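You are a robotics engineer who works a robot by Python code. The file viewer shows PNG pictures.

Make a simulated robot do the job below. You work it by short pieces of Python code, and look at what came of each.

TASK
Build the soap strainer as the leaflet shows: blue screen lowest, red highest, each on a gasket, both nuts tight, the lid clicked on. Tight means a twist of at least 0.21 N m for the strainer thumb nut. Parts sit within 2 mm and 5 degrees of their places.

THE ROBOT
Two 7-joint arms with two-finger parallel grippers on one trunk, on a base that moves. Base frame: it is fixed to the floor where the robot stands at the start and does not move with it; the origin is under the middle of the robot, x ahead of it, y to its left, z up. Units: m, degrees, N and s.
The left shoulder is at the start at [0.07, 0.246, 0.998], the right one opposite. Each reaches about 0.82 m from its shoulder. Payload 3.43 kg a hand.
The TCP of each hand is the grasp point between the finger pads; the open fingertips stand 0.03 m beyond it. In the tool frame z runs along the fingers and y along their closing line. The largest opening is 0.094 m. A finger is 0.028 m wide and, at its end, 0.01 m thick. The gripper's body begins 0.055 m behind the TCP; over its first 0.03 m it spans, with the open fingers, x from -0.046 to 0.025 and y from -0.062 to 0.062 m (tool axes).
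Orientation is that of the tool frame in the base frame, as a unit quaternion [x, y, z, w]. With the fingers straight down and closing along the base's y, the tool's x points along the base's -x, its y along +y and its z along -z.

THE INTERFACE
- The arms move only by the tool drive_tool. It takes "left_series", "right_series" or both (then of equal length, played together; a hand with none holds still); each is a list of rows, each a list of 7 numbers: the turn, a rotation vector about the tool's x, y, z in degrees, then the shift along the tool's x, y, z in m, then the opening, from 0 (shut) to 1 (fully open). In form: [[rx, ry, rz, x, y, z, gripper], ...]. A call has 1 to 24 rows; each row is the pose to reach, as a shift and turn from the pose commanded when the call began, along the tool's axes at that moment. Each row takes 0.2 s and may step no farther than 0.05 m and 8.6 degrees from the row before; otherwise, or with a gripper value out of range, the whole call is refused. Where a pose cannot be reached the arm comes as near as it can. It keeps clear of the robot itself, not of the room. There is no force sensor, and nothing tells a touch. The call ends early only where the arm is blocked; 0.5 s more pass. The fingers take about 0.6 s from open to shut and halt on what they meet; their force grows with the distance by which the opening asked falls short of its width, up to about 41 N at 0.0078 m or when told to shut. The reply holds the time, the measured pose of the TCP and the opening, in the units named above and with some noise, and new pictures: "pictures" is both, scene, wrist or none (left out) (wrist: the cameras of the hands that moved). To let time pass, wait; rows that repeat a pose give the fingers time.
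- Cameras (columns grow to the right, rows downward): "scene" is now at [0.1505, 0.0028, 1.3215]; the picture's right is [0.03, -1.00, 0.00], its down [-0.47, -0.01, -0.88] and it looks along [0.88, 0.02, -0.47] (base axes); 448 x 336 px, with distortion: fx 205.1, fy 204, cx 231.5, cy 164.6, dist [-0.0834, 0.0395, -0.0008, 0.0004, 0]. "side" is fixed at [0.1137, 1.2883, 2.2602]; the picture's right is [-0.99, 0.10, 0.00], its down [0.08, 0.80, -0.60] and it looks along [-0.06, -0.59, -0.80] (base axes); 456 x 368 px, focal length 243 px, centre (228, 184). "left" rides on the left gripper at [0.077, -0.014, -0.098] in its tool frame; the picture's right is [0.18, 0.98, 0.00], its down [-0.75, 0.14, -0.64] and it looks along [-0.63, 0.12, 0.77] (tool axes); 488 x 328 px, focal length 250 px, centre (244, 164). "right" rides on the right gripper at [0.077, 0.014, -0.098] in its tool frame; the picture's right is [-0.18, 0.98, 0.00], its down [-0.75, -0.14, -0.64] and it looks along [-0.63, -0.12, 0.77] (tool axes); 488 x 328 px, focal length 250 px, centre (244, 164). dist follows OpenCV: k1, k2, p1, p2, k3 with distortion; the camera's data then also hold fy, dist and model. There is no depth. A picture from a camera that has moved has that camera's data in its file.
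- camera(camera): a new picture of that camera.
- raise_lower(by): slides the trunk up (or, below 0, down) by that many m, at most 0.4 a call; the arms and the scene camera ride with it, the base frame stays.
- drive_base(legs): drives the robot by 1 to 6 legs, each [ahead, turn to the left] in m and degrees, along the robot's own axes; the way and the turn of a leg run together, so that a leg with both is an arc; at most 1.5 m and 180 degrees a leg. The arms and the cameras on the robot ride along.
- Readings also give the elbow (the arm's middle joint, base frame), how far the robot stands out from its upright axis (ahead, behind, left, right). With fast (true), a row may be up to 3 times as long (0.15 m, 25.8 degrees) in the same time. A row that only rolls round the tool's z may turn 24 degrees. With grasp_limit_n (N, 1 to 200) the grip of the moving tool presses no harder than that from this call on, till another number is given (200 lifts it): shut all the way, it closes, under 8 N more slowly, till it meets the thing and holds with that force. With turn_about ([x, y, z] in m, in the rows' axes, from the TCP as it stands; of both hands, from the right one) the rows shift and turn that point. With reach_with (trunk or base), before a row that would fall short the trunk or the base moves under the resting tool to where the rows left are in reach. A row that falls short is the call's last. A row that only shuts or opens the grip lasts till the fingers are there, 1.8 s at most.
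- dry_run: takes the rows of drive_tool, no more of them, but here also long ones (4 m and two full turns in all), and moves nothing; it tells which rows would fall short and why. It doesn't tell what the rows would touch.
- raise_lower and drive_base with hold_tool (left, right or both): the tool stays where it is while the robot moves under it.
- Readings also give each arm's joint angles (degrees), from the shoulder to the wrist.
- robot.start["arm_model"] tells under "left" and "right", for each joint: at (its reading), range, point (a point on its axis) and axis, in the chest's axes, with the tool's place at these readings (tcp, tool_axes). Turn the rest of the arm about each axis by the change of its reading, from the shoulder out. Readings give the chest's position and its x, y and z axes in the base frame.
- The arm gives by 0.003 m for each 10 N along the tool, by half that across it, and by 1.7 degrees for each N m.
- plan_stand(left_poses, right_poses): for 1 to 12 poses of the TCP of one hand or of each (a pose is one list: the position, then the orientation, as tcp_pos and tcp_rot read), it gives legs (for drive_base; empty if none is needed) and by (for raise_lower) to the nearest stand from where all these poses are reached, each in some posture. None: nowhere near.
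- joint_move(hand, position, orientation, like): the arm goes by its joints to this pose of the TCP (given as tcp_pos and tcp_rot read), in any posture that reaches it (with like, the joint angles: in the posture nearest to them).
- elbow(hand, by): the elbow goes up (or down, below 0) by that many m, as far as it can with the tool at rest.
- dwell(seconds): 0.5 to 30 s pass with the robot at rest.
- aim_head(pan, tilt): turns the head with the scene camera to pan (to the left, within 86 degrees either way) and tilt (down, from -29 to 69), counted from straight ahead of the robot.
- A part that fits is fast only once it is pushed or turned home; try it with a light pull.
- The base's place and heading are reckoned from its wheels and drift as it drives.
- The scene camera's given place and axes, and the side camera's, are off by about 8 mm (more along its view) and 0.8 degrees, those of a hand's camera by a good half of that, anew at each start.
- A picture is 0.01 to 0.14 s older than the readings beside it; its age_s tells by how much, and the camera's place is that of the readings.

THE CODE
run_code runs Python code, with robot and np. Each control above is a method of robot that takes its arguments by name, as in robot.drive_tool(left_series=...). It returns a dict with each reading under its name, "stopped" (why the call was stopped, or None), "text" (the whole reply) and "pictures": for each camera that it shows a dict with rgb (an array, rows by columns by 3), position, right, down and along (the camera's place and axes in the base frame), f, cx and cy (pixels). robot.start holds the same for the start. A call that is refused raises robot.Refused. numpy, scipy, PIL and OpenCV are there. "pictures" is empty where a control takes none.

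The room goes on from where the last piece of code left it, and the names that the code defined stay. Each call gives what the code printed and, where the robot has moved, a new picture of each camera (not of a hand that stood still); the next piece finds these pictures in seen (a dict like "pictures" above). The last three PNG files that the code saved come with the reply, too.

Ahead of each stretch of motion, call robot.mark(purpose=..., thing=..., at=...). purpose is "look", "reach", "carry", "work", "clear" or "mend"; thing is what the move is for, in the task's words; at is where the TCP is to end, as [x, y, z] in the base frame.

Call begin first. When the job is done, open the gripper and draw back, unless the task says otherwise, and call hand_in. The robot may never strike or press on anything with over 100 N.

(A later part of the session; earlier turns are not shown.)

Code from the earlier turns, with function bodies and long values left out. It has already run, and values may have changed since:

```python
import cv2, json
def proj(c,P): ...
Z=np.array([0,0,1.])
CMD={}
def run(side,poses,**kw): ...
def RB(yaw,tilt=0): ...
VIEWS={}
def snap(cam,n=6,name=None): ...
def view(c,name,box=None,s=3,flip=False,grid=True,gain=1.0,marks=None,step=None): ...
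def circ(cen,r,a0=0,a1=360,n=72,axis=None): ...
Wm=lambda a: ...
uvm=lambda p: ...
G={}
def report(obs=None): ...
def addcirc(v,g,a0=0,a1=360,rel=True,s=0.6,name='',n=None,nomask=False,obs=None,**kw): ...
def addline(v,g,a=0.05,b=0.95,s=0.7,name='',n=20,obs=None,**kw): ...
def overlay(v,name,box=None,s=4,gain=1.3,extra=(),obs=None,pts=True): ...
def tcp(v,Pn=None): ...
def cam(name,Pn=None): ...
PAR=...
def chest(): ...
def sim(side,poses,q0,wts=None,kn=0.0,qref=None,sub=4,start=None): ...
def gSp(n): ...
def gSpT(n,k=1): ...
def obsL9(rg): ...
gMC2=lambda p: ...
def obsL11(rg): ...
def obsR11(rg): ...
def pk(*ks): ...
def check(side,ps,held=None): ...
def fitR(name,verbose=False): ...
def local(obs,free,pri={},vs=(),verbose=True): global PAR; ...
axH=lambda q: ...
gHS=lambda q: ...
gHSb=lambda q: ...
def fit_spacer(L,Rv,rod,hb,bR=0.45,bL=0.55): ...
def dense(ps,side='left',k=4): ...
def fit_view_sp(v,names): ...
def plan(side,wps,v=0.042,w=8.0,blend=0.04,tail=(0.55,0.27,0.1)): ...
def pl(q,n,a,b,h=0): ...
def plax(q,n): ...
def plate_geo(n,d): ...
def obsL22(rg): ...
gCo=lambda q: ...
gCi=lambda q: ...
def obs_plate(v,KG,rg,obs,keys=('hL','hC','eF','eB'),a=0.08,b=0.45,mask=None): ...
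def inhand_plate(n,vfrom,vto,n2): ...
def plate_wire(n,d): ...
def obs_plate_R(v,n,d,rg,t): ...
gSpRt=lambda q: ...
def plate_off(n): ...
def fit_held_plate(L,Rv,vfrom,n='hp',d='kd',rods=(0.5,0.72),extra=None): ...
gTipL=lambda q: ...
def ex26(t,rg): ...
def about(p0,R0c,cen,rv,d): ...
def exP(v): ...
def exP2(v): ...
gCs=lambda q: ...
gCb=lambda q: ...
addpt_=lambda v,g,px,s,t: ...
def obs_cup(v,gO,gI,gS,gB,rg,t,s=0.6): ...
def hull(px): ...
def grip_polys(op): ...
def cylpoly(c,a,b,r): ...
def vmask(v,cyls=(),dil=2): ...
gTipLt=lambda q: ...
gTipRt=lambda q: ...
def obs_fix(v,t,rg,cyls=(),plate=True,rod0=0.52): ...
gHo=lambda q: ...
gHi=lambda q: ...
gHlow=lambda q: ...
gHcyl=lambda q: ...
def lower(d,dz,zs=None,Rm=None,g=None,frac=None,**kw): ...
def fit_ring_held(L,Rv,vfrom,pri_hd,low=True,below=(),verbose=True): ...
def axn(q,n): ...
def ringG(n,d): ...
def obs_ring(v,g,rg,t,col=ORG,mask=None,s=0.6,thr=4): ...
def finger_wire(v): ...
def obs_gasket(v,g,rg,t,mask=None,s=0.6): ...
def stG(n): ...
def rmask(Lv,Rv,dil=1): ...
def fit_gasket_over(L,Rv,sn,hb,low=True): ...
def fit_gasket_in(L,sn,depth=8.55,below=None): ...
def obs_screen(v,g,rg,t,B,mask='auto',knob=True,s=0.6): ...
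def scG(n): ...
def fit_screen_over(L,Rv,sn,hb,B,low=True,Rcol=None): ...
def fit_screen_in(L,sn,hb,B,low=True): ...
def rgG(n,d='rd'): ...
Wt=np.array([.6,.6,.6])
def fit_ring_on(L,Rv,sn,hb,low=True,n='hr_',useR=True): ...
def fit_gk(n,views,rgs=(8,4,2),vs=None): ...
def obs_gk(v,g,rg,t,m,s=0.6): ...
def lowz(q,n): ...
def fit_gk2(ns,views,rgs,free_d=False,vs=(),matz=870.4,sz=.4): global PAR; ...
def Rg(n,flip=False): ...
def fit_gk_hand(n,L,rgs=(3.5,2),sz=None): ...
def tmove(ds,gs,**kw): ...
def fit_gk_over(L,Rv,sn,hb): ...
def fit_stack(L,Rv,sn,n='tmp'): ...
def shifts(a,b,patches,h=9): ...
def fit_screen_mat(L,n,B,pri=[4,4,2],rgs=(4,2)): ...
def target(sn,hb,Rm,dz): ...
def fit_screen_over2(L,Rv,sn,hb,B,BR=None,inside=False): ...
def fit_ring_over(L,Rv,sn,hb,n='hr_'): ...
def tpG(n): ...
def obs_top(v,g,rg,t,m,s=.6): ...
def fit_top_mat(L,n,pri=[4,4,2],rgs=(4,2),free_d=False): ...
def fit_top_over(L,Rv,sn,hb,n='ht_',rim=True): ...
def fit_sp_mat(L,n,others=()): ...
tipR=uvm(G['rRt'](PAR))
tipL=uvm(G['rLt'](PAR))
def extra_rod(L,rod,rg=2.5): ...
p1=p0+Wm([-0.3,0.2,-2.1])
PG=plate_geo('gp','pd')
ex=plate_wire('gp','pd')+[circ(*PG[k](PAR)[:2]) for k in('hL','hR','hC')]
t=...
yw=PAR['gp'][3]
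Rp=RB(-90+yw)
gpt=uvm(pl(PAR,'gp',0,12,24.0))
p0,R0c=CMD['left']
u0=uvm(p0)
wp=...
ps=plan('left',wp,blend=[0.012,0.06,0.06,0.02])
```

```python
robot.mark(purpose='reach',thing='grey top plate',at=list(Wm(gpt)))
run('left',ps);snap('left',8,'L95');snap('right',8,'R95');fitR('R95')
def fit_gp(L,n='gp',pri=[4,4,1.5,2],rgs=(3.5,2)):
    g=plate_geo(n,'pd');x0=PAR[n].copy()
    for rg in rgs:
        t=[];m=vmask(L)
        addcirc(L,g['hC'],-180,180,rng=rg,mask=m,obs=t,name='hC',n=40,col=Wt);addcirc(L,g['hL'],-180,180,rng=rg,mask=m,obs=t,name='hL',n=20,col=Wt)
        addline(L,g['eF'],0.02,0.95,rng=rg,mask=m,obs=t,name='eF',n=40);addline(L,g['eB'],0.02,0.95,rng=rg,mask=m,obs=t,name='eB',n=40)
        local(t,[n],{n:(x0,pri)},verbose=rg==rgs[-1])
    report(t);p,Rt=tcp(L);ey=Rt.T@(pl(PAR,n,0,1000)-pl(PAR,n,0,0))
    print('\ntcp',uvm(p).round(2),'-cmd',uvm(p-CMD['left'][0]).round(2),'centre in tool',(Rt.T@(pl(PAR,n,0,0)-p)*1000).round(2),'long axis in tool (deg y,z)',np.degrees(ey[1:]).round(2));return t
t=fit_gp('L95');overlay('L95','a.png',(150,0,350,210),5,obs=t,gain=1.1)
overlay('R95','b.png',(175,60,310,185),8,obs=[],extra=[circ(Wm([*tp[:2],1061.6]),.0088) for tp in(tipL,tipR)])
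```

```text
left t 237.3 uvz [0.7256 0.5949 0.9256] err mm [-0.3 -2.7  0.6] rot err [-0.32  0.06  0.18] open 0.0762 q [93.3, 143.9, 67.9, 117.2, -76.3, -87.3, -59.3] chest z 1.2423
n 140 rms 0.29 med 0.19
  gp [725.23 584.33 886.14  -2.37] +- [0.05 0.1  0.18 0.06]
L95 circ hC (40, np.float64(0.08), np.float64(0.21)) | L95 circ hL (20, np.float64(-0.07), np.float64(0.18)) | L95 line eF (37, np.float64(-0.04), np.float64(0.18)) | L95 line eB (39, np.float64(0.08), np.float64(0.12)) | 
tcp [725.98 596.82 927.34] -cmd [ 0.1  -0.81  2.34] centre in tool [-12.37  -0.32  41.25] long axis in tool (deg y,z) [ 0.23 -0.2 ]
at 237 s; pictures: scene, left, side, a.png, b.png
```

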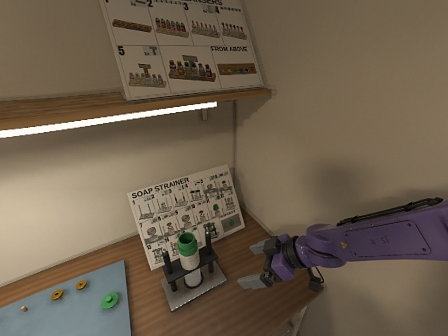

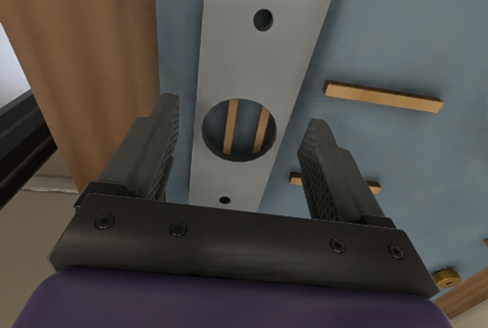

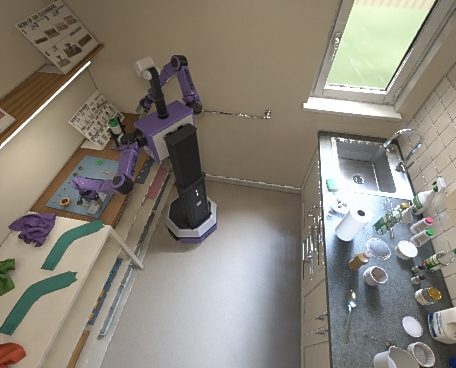

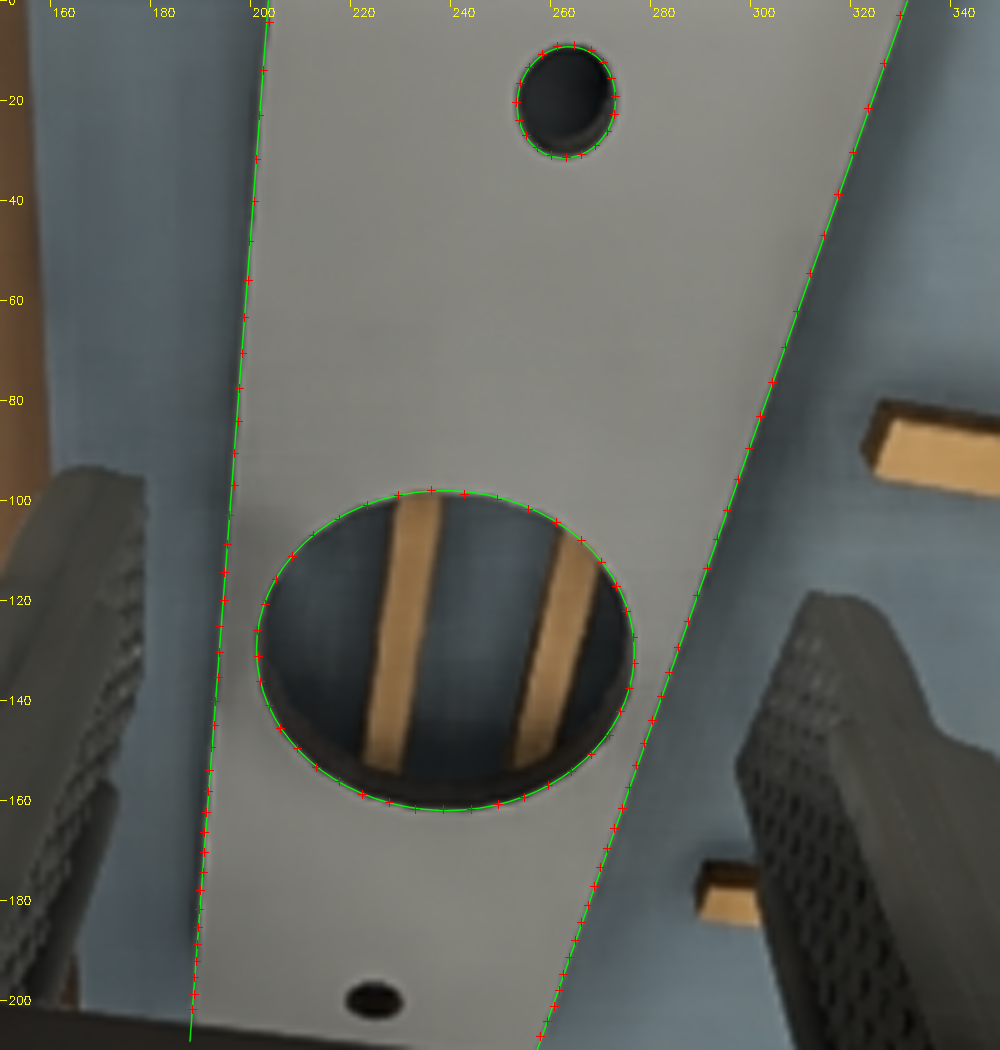

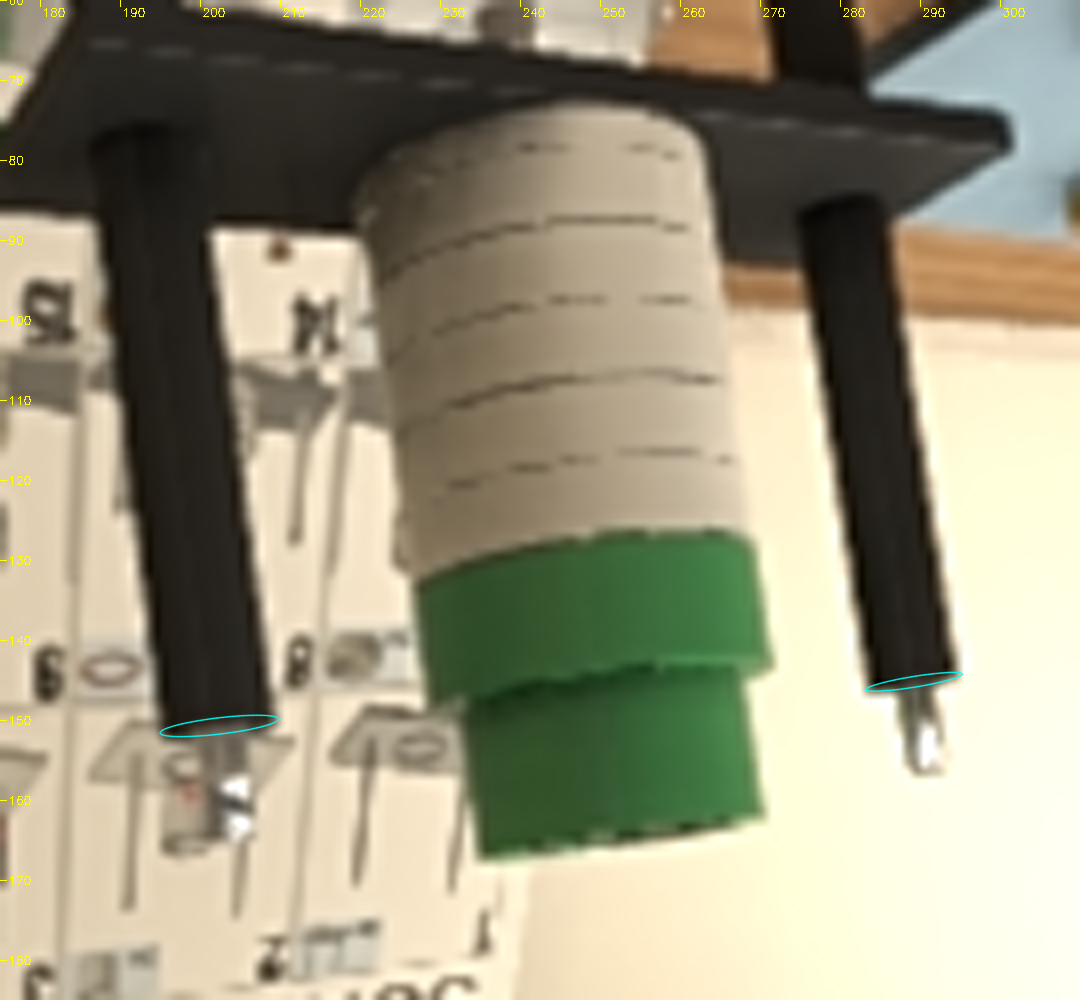

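```python
tmove([(0,-0.3,8),(0,-0.3,15),(0,-0.3,17.8),(0,-0.3,17.8)],[0.79,0.75,0.72,0.0],grasp_limit_n=40)
snap('left',8,'L96');t=fit_gp('L96',pri=[2,2,1,1],rgs=(3,2));overlay('L96','a.png',(150,0,350,210),5,obs=t,gain=1.1)
p,Rt=tcp('L96');hc=Rt.T@(pl(PAR,'gp',0,0)-p);print(hc*1000)
Rf=RB(-90+PAR['fix'][3]);cen=np.array([860.0,-8.33,1084.6+6.2+5.0]);tg=cen-uvm(Rf@hc)+[0.3,0.2,-3.8];print(tg)
p0,R0c=CMD['left']
wp=[(p0+Z*0.045,R0c,0.0,0.022),(Wm([795,430,1040]),R0c,0.0),(Wm([835,250,1135]),Rf,0.0),(Wm([tg[0],tg[1]+15,1140]),Rf,0.0,0.035),(Wm(tg),Rf,0.0,0.02)]
ps=plan('left',wp,blend=[0.02,0.06,0.06,0.012]);print(len(ps));check('left',ps,30);print([uvm(x[0]).round(0) for x in ps])
```

```text
left t 239.2 uvz [0.726  0.5957 0.9083] err mm [ 0.4 -1.9  1.1] rot err [-0.23  0.12  0.18] open 0.0591 q [88.8, 141.0, 65.9, 115.8, -77.7, -79.6, -61.1] chest z 1.2411
n 101 rms 0.47 med 0.28
  gp [725.9  583.58 887.02  -2.3 ] +- [0.07 0.09 0.17 0.07]
L96 circ hC (39, np.float64(0.15), np.float64(0.35)) | L96 circ hL (20, np.float64(-0.11), np.float64(0.18)) | L96 line eF (15, np.float64(-0.04), np.float64(0.17)) | L96 line eB (23, np.float64(0.15), np.float64(0.15)) | 
tcp [726.06 596.79 909.16] -cmd [ 0.47 -0.85  1.96] centre in tool [-13.13   0.34  22.18] long axis in tool (deg y,z) [ 0.15 -0.2 ]
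[-13.1306   0.3384  22.1796]
[ 859.3914    4.9735 1114.1796]
23
elbow low [ 776.  318. 1214.] elbow end [ 776.  318. 1214.] q end [  81.   35.  112.   86.  -48. -135.   43.] rods (np.float64(36.9), 17, 'L', 5)
23 rows; every row is in reach
[array([726., 598., 919.]), array([726., 597., 940.]), array([733., 579., 962.]), array([747., 546., 980.]), array([761., 512., 997.]), array([ 775.,  479., 1015.]), array([ 788.,  445., 1032.]), array([ 798.,  411., 1050.]), array([ 807.,  376., 1069.]), array([ 815.,  341., 1087.]), array([ 823.,  306., 1105.]), array([ 830.,  270., 1122.]), array([ 836.,  234., 1132.]), array([ 840.,  202., 1136.]), array([ 844.,  168., 1137.]), array([ 847.,  135., 1138.]), array([ 851.,  102., 1138.]), array([ 854.,   68., 1139.]), array([ 858.,   35., 1140.]), array([ 859.,   14., 1129.]), array([ 859.,    9., 1120.]), array([ 859.,    6., 1116.]), array([ 859.,    5., 1114.])]
at 239 s; pictures: scene, left, side, a.png
```

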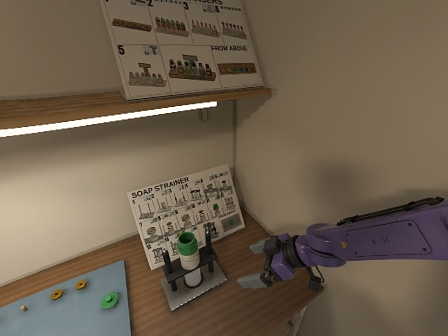

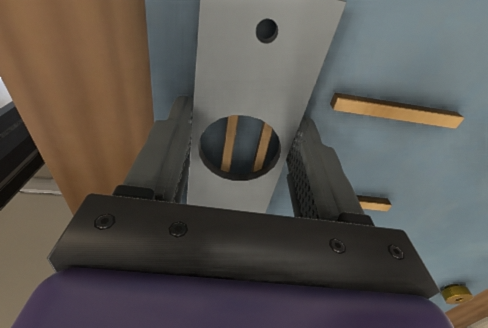

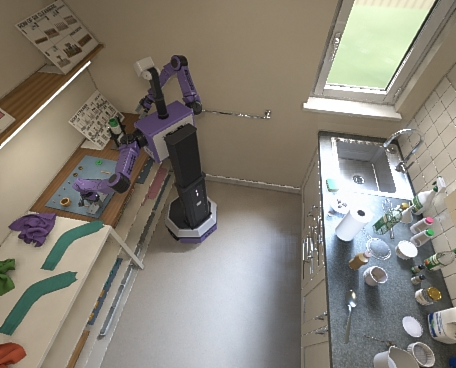

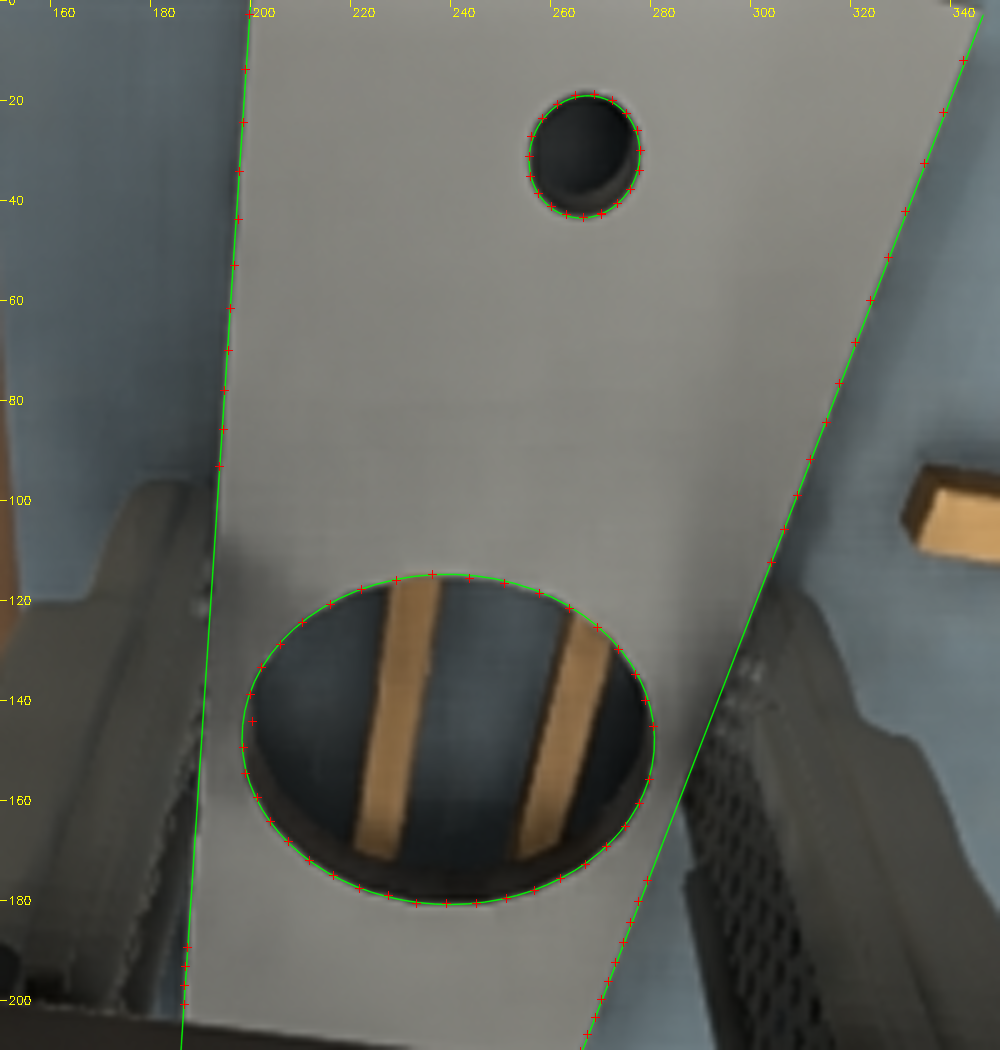

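```python
robot.mark(purpose='carry',thing='grey top plate over the neck and rods',at=list(ps[-1][0]+Wm([0,0,-27])))
run('left',ps);snap('left',8,'L97');snap('right',8,'R97');fitR('R97')
inhand_plate('gp','L96','L97','hp');print(PAR['hp'].round(2));HG=plate_geo('hp','pd')
ex=plate_wire('hp','pd')+[circ(*HG[k](PAR)[:2]) for k in('hL','hC')]+[circ(G['rLt'](PAR),.00285),circ(G['rRt'](PAR),.00285)]+[circ(*tpG('gt')[k](PAR)[:2]) for k in('i','o')]
overlay('L97','a.png',(170,0,350,210),5,obs=[],extra=ex,gain=1.4);overlay('R97','b.png',(165,125,325,200),7,obs=[],extra=plate_wire('hp','pd'))
```

```text
left t 244.2 uvz [0.8589 0.0037 1.1183] err mm [-0.5 -1.3  4.1] rot err [-0.34 -0.12 -0.14] open 0.0591 q [80.6, 34.0, 113.7, 85.9, -48.2, -136.9, 44.6] chest z 1.2418
[ 860.83   -8.58 1096.63    2.22   -0.     -0.29]
at 244 s; pictures: scene, left, side, a.png, b.png
```

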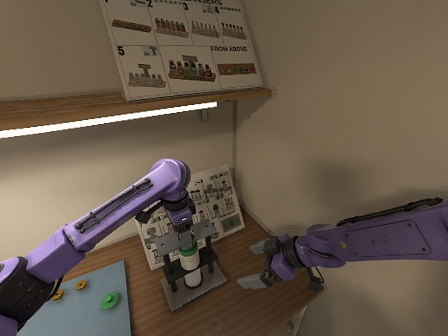

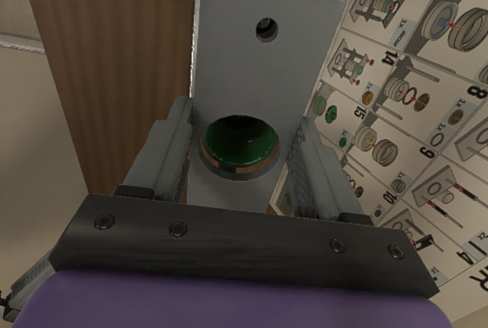

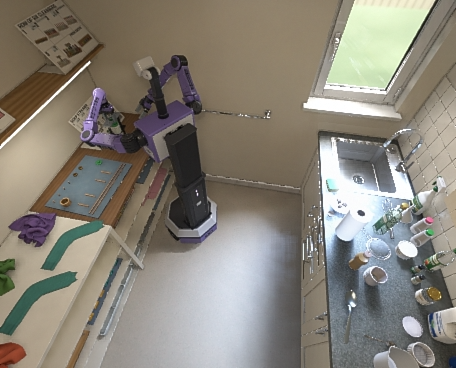

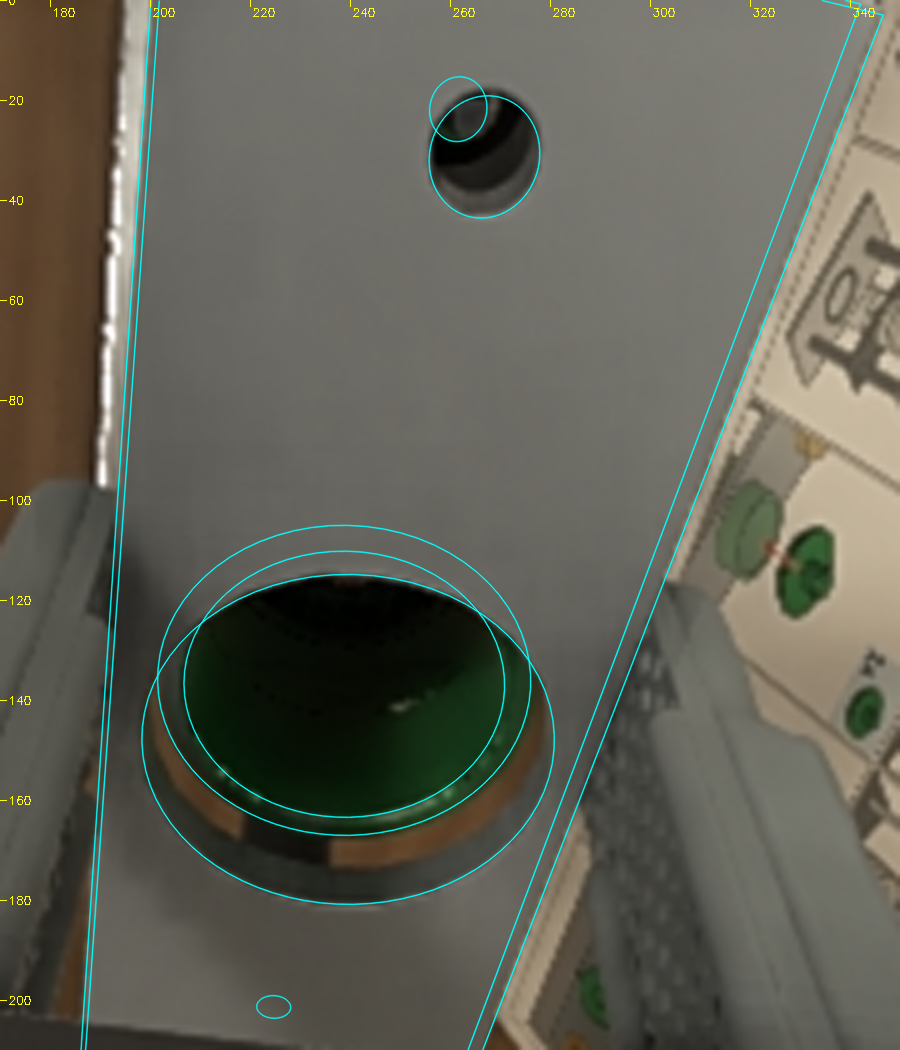

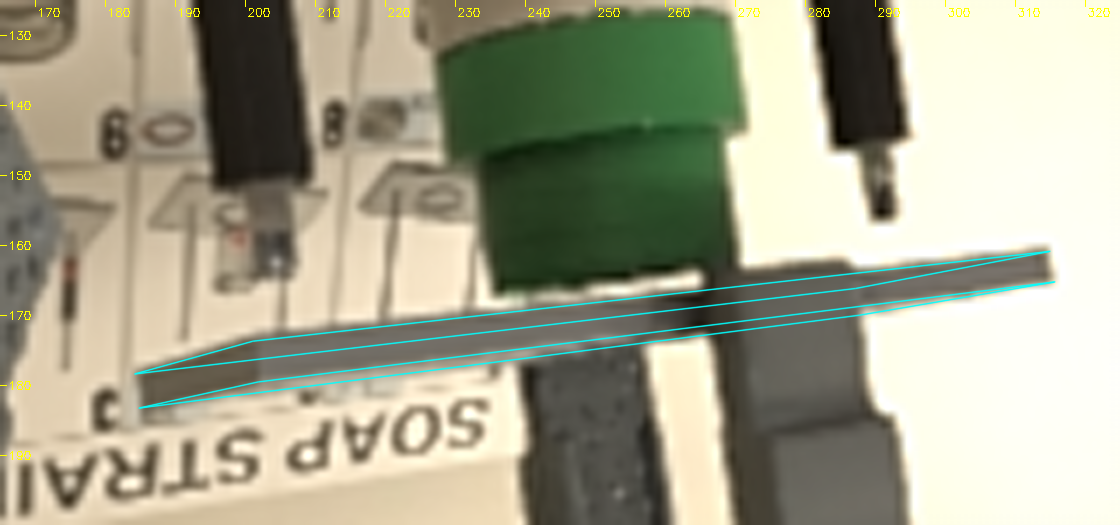

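```python
ex=[circ(G['rLt'](PAR),.00285),circ(G['rLt'](PAR)-Z*0.0015,.004),circ(Wm([*tipL[:2],1061.6]),.0089)]
view(VIEWS['L97'],'a.png',(248,10,286,50),24,gain=3.0,step=5)
overlay('L97','b.png',(248,10,286,50),24,obs=[],extra=ex,gain=3.0)
view(VIEWS['L97'],'c.png',(190,105,290,190),10,gain=2.5)
```

```text
at 244 s; pictures: a.png, b.png, c.png
```

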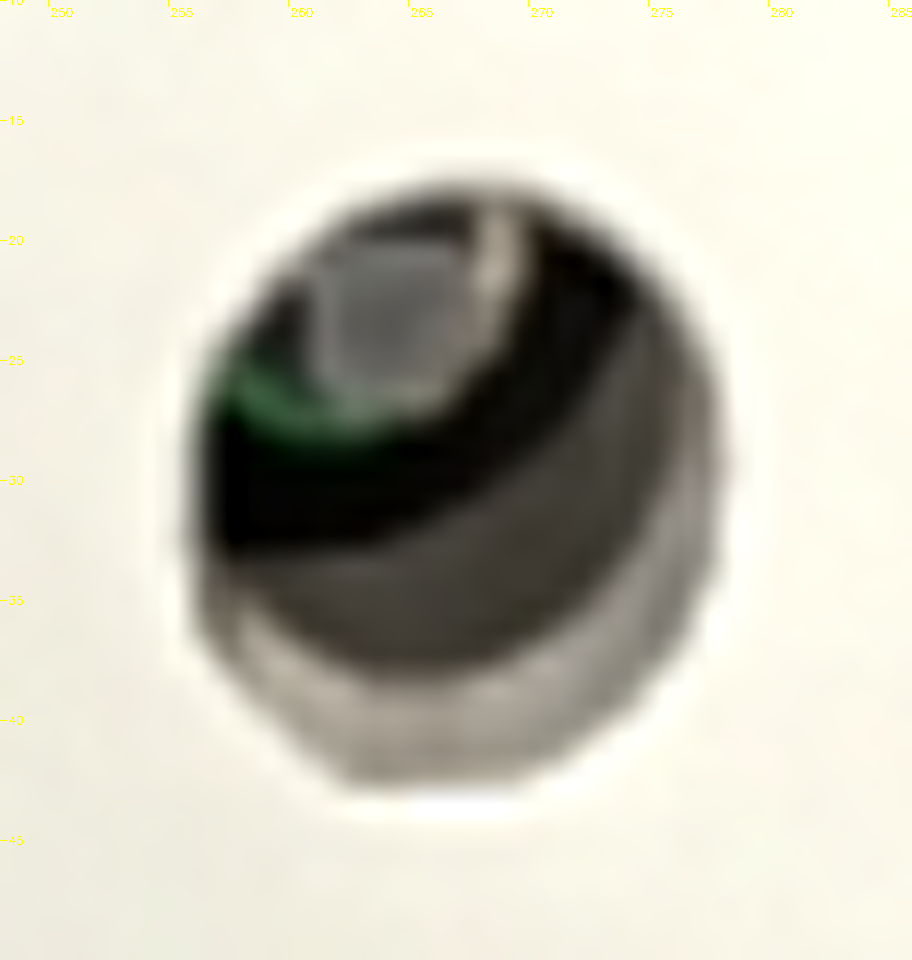

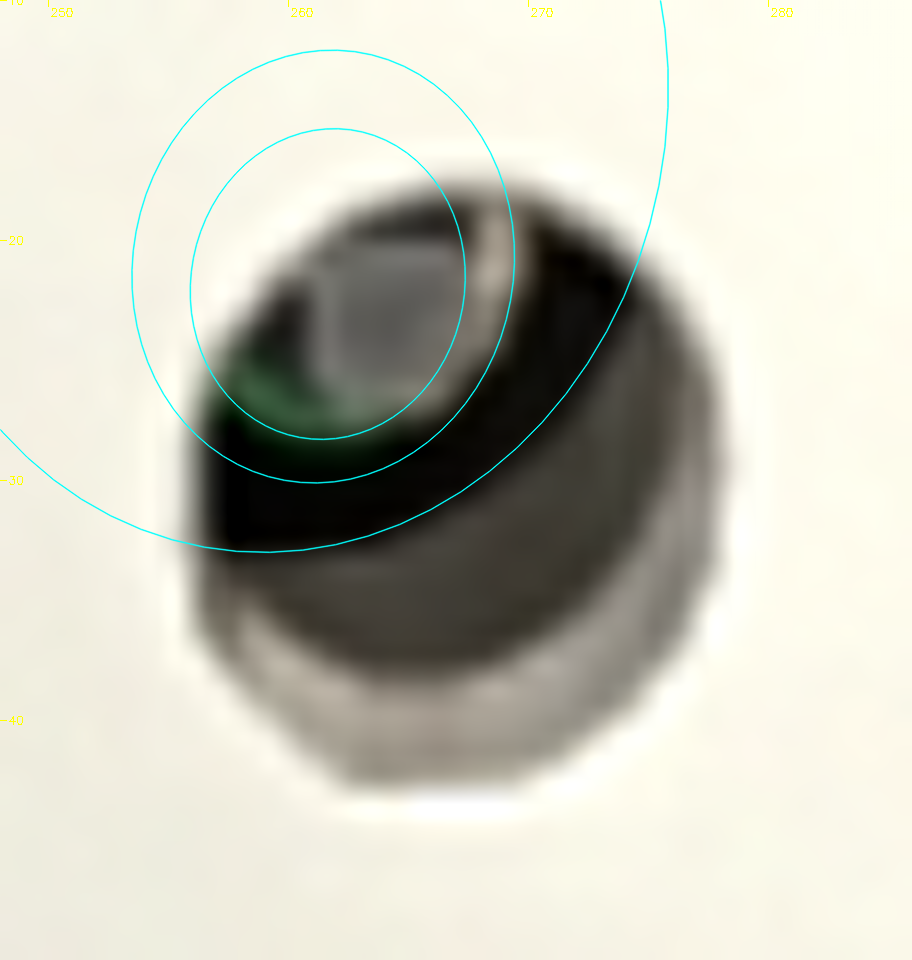

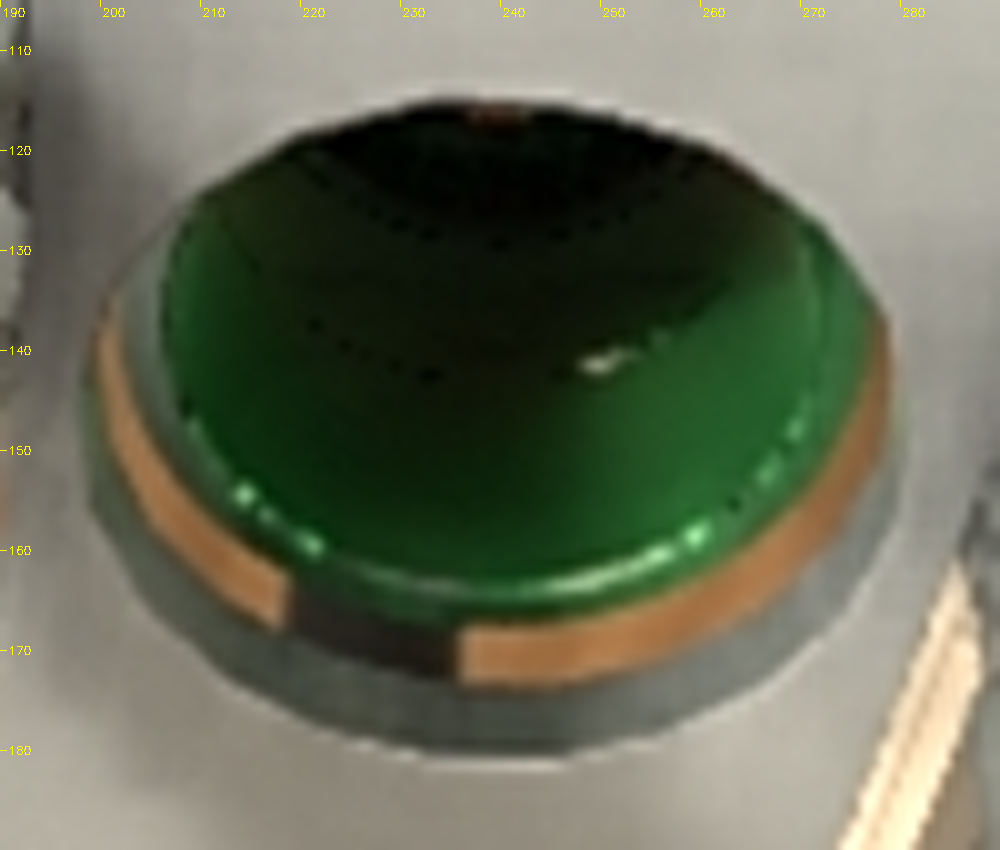

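```python
def fit_top_plate(L,Rv,vfrom,nfrom='hp',fingerL=(0.64,0.80)):
    inhand_plate(nfrom,vfrom,L,'hp');h0=PAR['hp'].copy();HG=plate_geo('hp','pd');g=tpG('gt');n='hp';d='pd';g0=PAR['gt'].copy()
    a=lambda q:q[d][0];b=lambda q:q[d][1];th_=lambda q:q[d][4]
    for rg in(2.5,1.6):
        t=[];c=cam(L);m=vmask(L)
        addcirc(L,HG['hC'],-50,50,rng=rg,mask=None,name='hC',obs=t,col=Wt);addcirc(L,HG['hC'],120,240,rng=rg,mask=None,name='hC',obs=t,col=Wt)
        addcirc(L,HG['hL'],-100,100,rng=rg,mask=None,name='hL',obs=t,col=Wt,n=14)
        addline(L,HG['eB'],0.02,0.33,rng=rg,mask=m,name='eB',obs=t);addline(L,HG['eF'],0.05,0.33,rng=rg,mask=m,name='eF',obs=t)
        hb_=proj(c,circ(*HG['hCb'](PAR)[:2]));inh=lambda px:np.array([cv2.pointPolygonTest(hb_.astype(np.float32),(float(x),float(y)),True)>1.5 for x,y in px])
        addcirc(L,g['o'],100,260,rng=rg,mask=inh,obs=t,name='neck',col=(.9,0,.3),n=24,thr=3)
        hl=proj(c,circ(*HG['hL'](PAR)[:2]));inl=lambda px:np.array([cv2.pointPolygonTest(hl.astype(np.float32),(float(x),float(y)),True)>1.5 for x,y in px])
        addcirc(L,lambda q:(G['rLt'](q)-Z*0.0013,.0039),rng=rg,mask=inl,obs=t,name='rod',col=-Wt,n=30,thr=2,s=1.)
        addline(L,lambda q:(G['pFL'](q),G['pFR'](q)),0.02,0.98,rng=rg,mask=lambda px:m(px)&(px[:,1]<95),obs=t,name='baseF',n=40,s=1.5)
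        addline(Rv,lambda q:(pl(q,n,a(q),-b(q),0),pl(q,n,a(q),-b(q),-th_(q))),0.3,0.7,rng=rg,obs=t,n=4,name='cBR',s=0.5)
        addline(Rv,lambda q:(pl(q,n,-a(q),b(q),0),pl(q,n,-a(q),b(q),-th_(q))),0.3,0.7,rng=rg,obs=t,n=4,name='cFL',s=0.5)
        addline(Rv,lambda q:(pl(q,n,-a(q),-b(q),0),pl(q,n,-a(q),-b(q),-th_(q))),0.3,0.7,rng=rg,obs=t,n=4,name='cFR',s=1,thr=2)
        addline(Rv,lambda q:(pl(q,n,-a(q),-b(q),-th_(q)),pl(q,n,-a(q),b(q),-th_(q))),0.03,0.28,rng=rg,obs=t,n=12,name='botF')
        addline(Rv,lambda q:(pl(q,n,-a(q),-b(q),-th_(q)),pl(q,n,-a(q),b(q),-th_(q))),0.78,0.97,rng=rg,obs=t,n=8,name='botF')
        local(t,['hp','gt'],{'hp':(h0,[3,3,3,.5,.5,.3]),'gt':(g0,[.3,.3,.4])},vs=[L],verbose=rg<2)
    report(t);plate_off('hp');print('centre - neck',(uvm(pl(PAR,'hp',0,0,-6.2))-PAR['gt']).round(2),'err',uvm(tcp(L)[0]-CMD['left'][0]).round(2));return t
PAR['gt']=np.array([860.2,-8.3,1084.5])
t=fit_top_plate('L97','R97','L96','gp')
overlay('L97','a.png',(170,0,350,210),5,obs=t,gain=1.6);overlay('R97','b.png',(165,125,325,200),7,obs=t,extra=plate_wire('hp','pd'))
```

```text
n 169 rms 0.47 med 0.23
  hp [ 860.71   -8.89 1095.87    2.13    0.02   -0.43] +- [0.25 0.22 0.23 0.17 0.14 0.28]
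  gt [ 860.4    -8.17 1084.36] +- [0.23 0.29 0.33]
  dL97 [-0.29 -0.16  1.23  0.01  0.06  0.08] +- [0.31 0.28 0.31 0.08 0.08 0.12]
L97 circ hC (11, np.float64(0.48), np.float64(0.2)) | L97 circ hC (15, np.float64(0.0), np.float64(0.17)) | L97 circ hL (14, np.float64(-0.22), np.float64(0.23)) | L97 line eB (18, np.float64(0.07), np.float64(0.13)) | L97 line eF (12, np.float64(-0.24), np.float64(0.12)) | L97 circ neck (20, np.float64(0.02), np.float64(0.09)) | L97 circ rod (10, np.float64(0.32), np.float64(0.42)) | L97 line baseF (24, np.float64(0.38), np.float64(0.33)) | R97 line cBR (4, np.float64(0.56), np.float64(0.07)) | R97 line cFL (4, np.float64(-0.02), np.float64(0.02)) | R97 line cFR (4, np.float64(0.6), np.float64(0.04)) | R97 line botF (10, np.float64(-0.15), np.float64(0.11)) | R97 line botF (8, np.float64(-0.06), np.float64(0.09)) | 
hole-tip L [ 1.33 -0.52 10.99] R [ 0.48 -0.56 10.94]
centre - neck [ 0.35 -0.71  5.32] err [ 0.44 -1.06  3.54]
at 244 s; pictures: a.png, b.png
```

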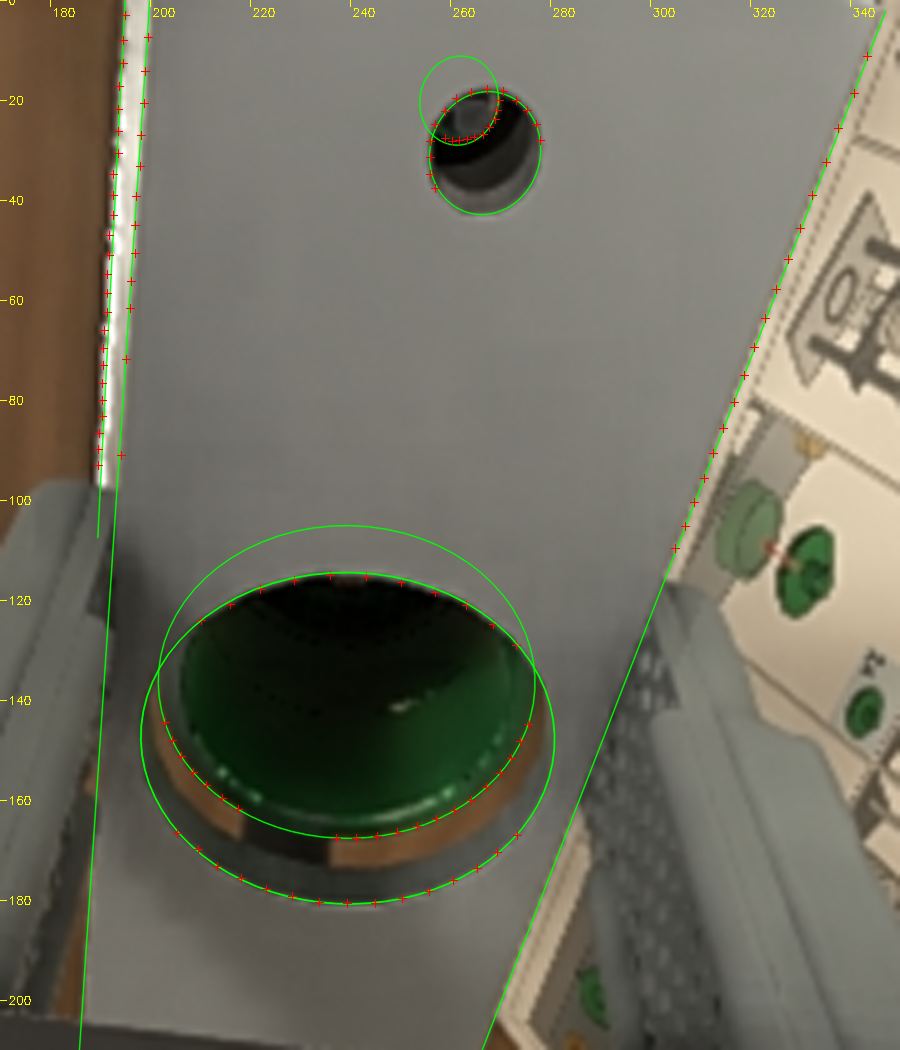

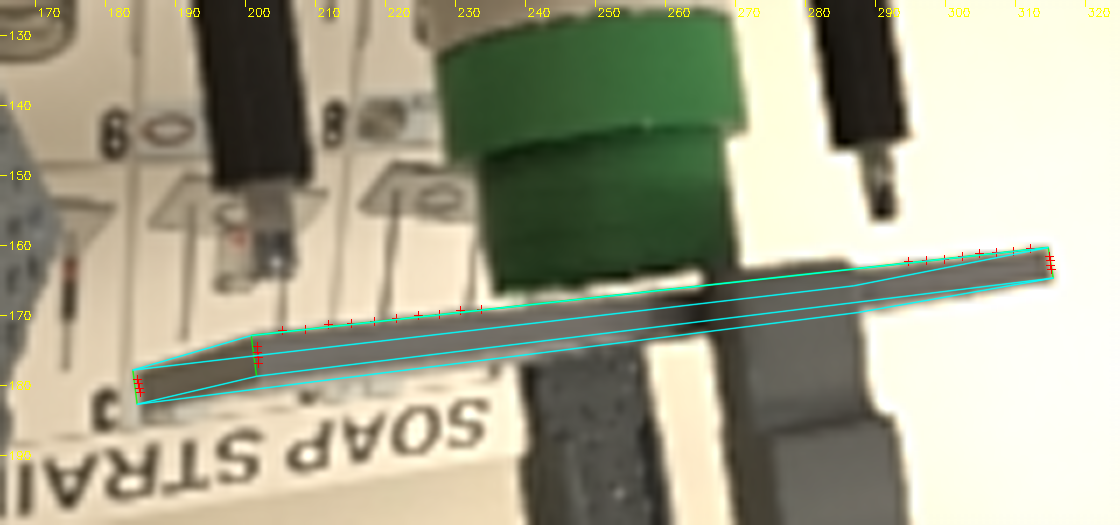

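```python
p0,R0c=CMD['left'];cen=p0+R0c@hc
p1,R1=about(p0,R0c,cen,Z*np.radians(0.35),Wm([-0.7,0.5,-3.8]))
run('left',[((p0+p1)/2+Wm([-0.35,0.25,0]),R1,0.0),(p1,R1,0.0)])
snap('left',8,'L98');snap('right',8,'R98');fitR('R98')
t=fit_top_plate('L98','R98','L97')
overlay('L98','a.png',(170,0,350,210),5,obs=t,gain=1.6);overlay('R98','b.png',(165,125,325,200),7,obs=t,extra=plate_wire('hp','pd'))
overlay('L98','c.png',(248,10,286,50),20,obs=t,gain=3.0,pts=False)
```

```text
left t 244.9 uvz [0.8588 0.0033 1.1131] err mm [ 0.1 -2.1  2.7] rot err [-0.27 -0.21  0.24] open 0.0591 q [80.2, 34.3, 113.5, 86.4, -48.7, -136.2, 44.8] chest z 1.2417
n 174 rms 0.46 med 0.24
  hp [ 859.76   -7.79 1092.34    2.67    0.19   -0.9 ] +- [0.21 0.17 0.25 0.16 0.14 0.41]
  gt [ 860.4    -8.13 1084.28] +- [0.2  0.26 0.31]
  dL98 [-0.11 -0.38  0.24 -0.02  0.07  0.04] +- [0.26 0.29 0.3  0.08 0.08 0.09]
L98 circ hC (12, np.float64(0.3), np.float64(0.34)) | L98 circ hC (15, np.float64(0.09), np.float64(0.17)) | L98 circ hL (14, np.float64(-0.24), np.float64(0.44)) | L98 line eB (18, np.float64(-0.11), np.float64(0.07)) | L98 line eF (13, np.float64(-0.22), np.float64(0.14)) | L98 circ neck (16, np.float64(0.01), np.float64(0.19)) | L98 circ rod (16, np.float64(0.25), np.float64(0.25)) | L98 line baseF (23, np.float64(0.39), np.float64(0.24)) | R98 line cBR (4, np.float64(0.41), np.float64(0.03)) | R98 line cFL (4, np.float64(0.05), np.float64(0.03)) | R98 line cFR (4, np.float64(0.61), np.float64(0.17)) | R98 line botF (12, np.float64(-0.02), np.float64(0.17)) | R98 line botF (8, np.float64(-0.19), np.float64(0.09)) | 
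hole-tip L [-0.21  0.57  7.66] R [0.21 0.59 7.21]
centre - neck [-0.55  0.37  1.86] err [ 0.26 -0.56  3.57]
at 245 s; pictures: scene, left, side, a.png, b.png, c.png
```

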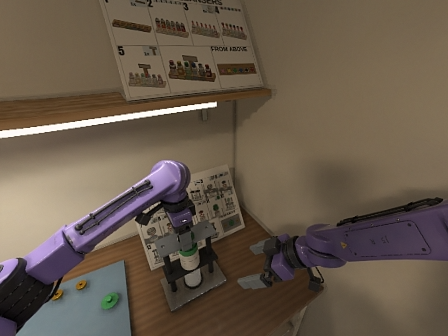

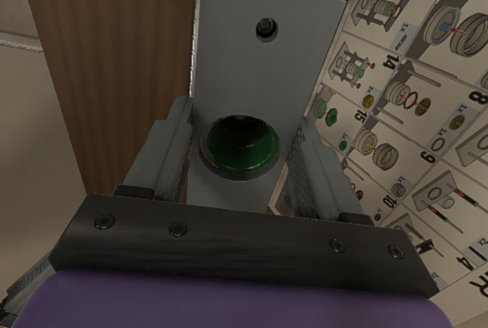

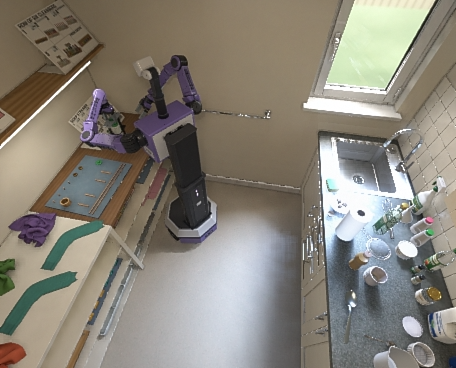

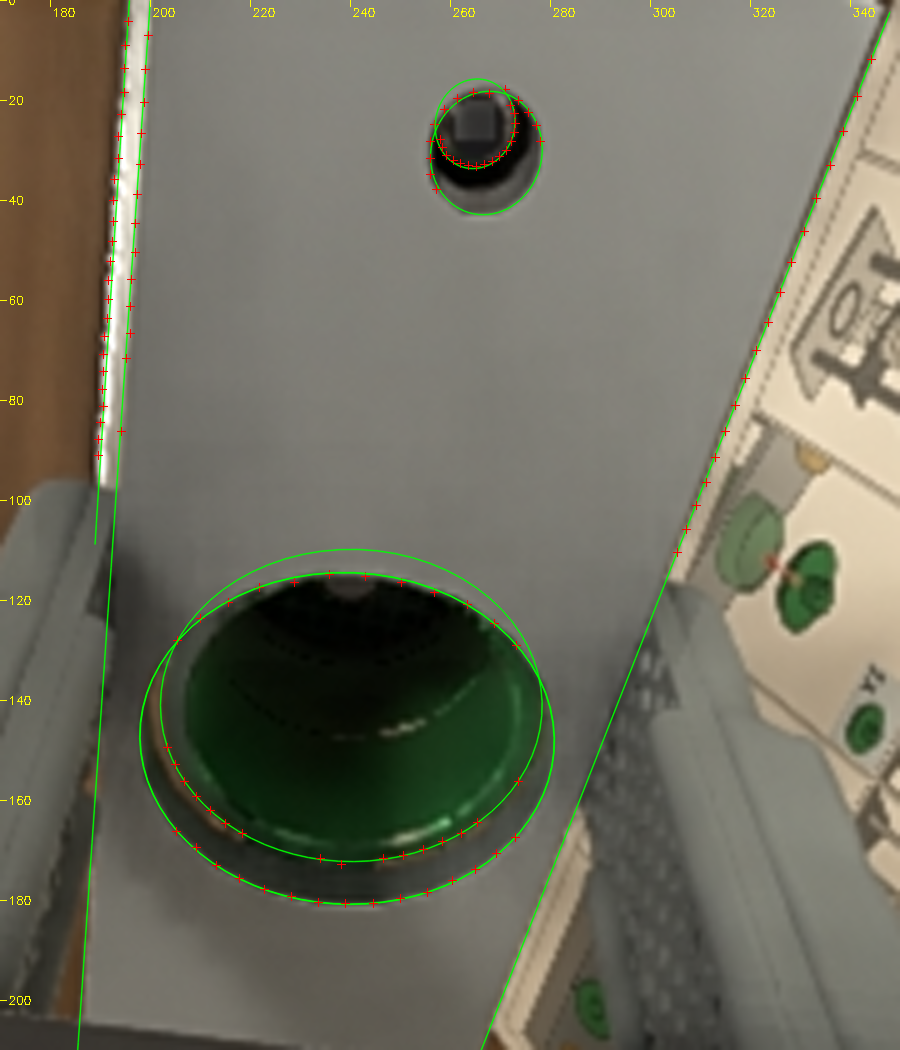

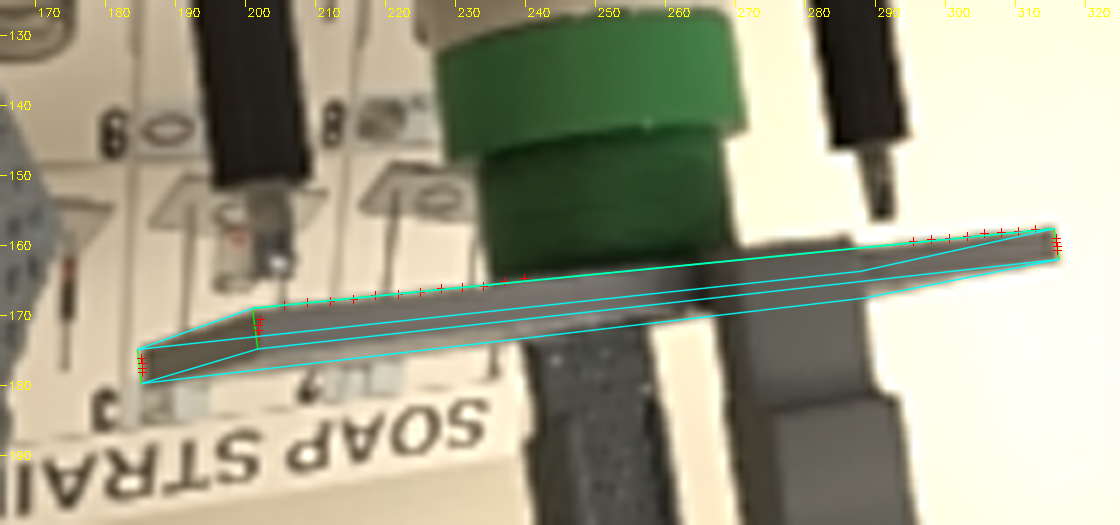

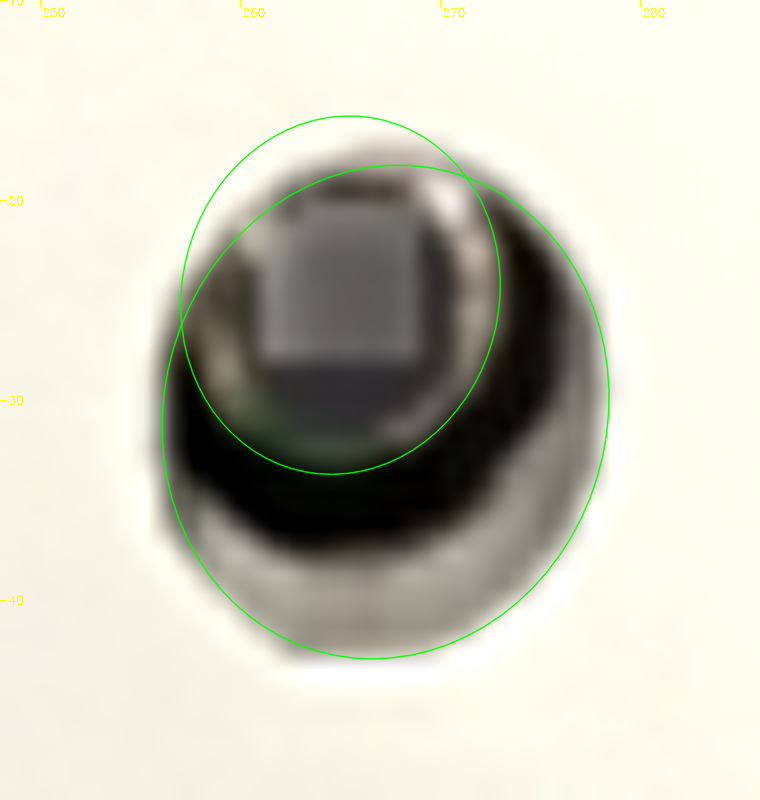

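```python
lower([0.25,-0.35],11,[1.5,3.5,6,8.5])
snap('left',8,'L99');snap('right',8,'R99');fitR('R99')
inhand_plate('hp','L98','L99','hp');print(PAR['hp'].round(2));plate_off('hp');HG=plate_geo('hp','pd')
ex=[circ(*HG[k](PAR)[:2]) for k in('hL','hC')]+[circ(G['rLt'](PAR),.00285)]+[circ(*tpG('gt')[k](PAR)[:2]) for k in('o',)]
overlay('L99','a.png',(170,0,350,210),5,obs=[],extra=ex,gain=1.6);overlay('R99','b.png',(165,125,325,200),7,obs=[],extra=plate_wire('hp','pd'))
```

```text
left t 246.1 uvz [0.8569 0.0029 1.1115] err mm [-1.9 -2.3 12.1] rot err [-1.58 -0.21  0.17] open 0.0591 q [77.7, 34.4, 116.0, 87.4, -51.1, -135.5, 44.2] chest z 1.2431
[ 858.1    -9.37 1090.82    2.61   -1.13   -1.09]

hole-tip L [-1.74 -1.15  4.56] R [-1.52 -1.12  7.26]
at 246 s; pictures: scene, side, a.png, b.png
```

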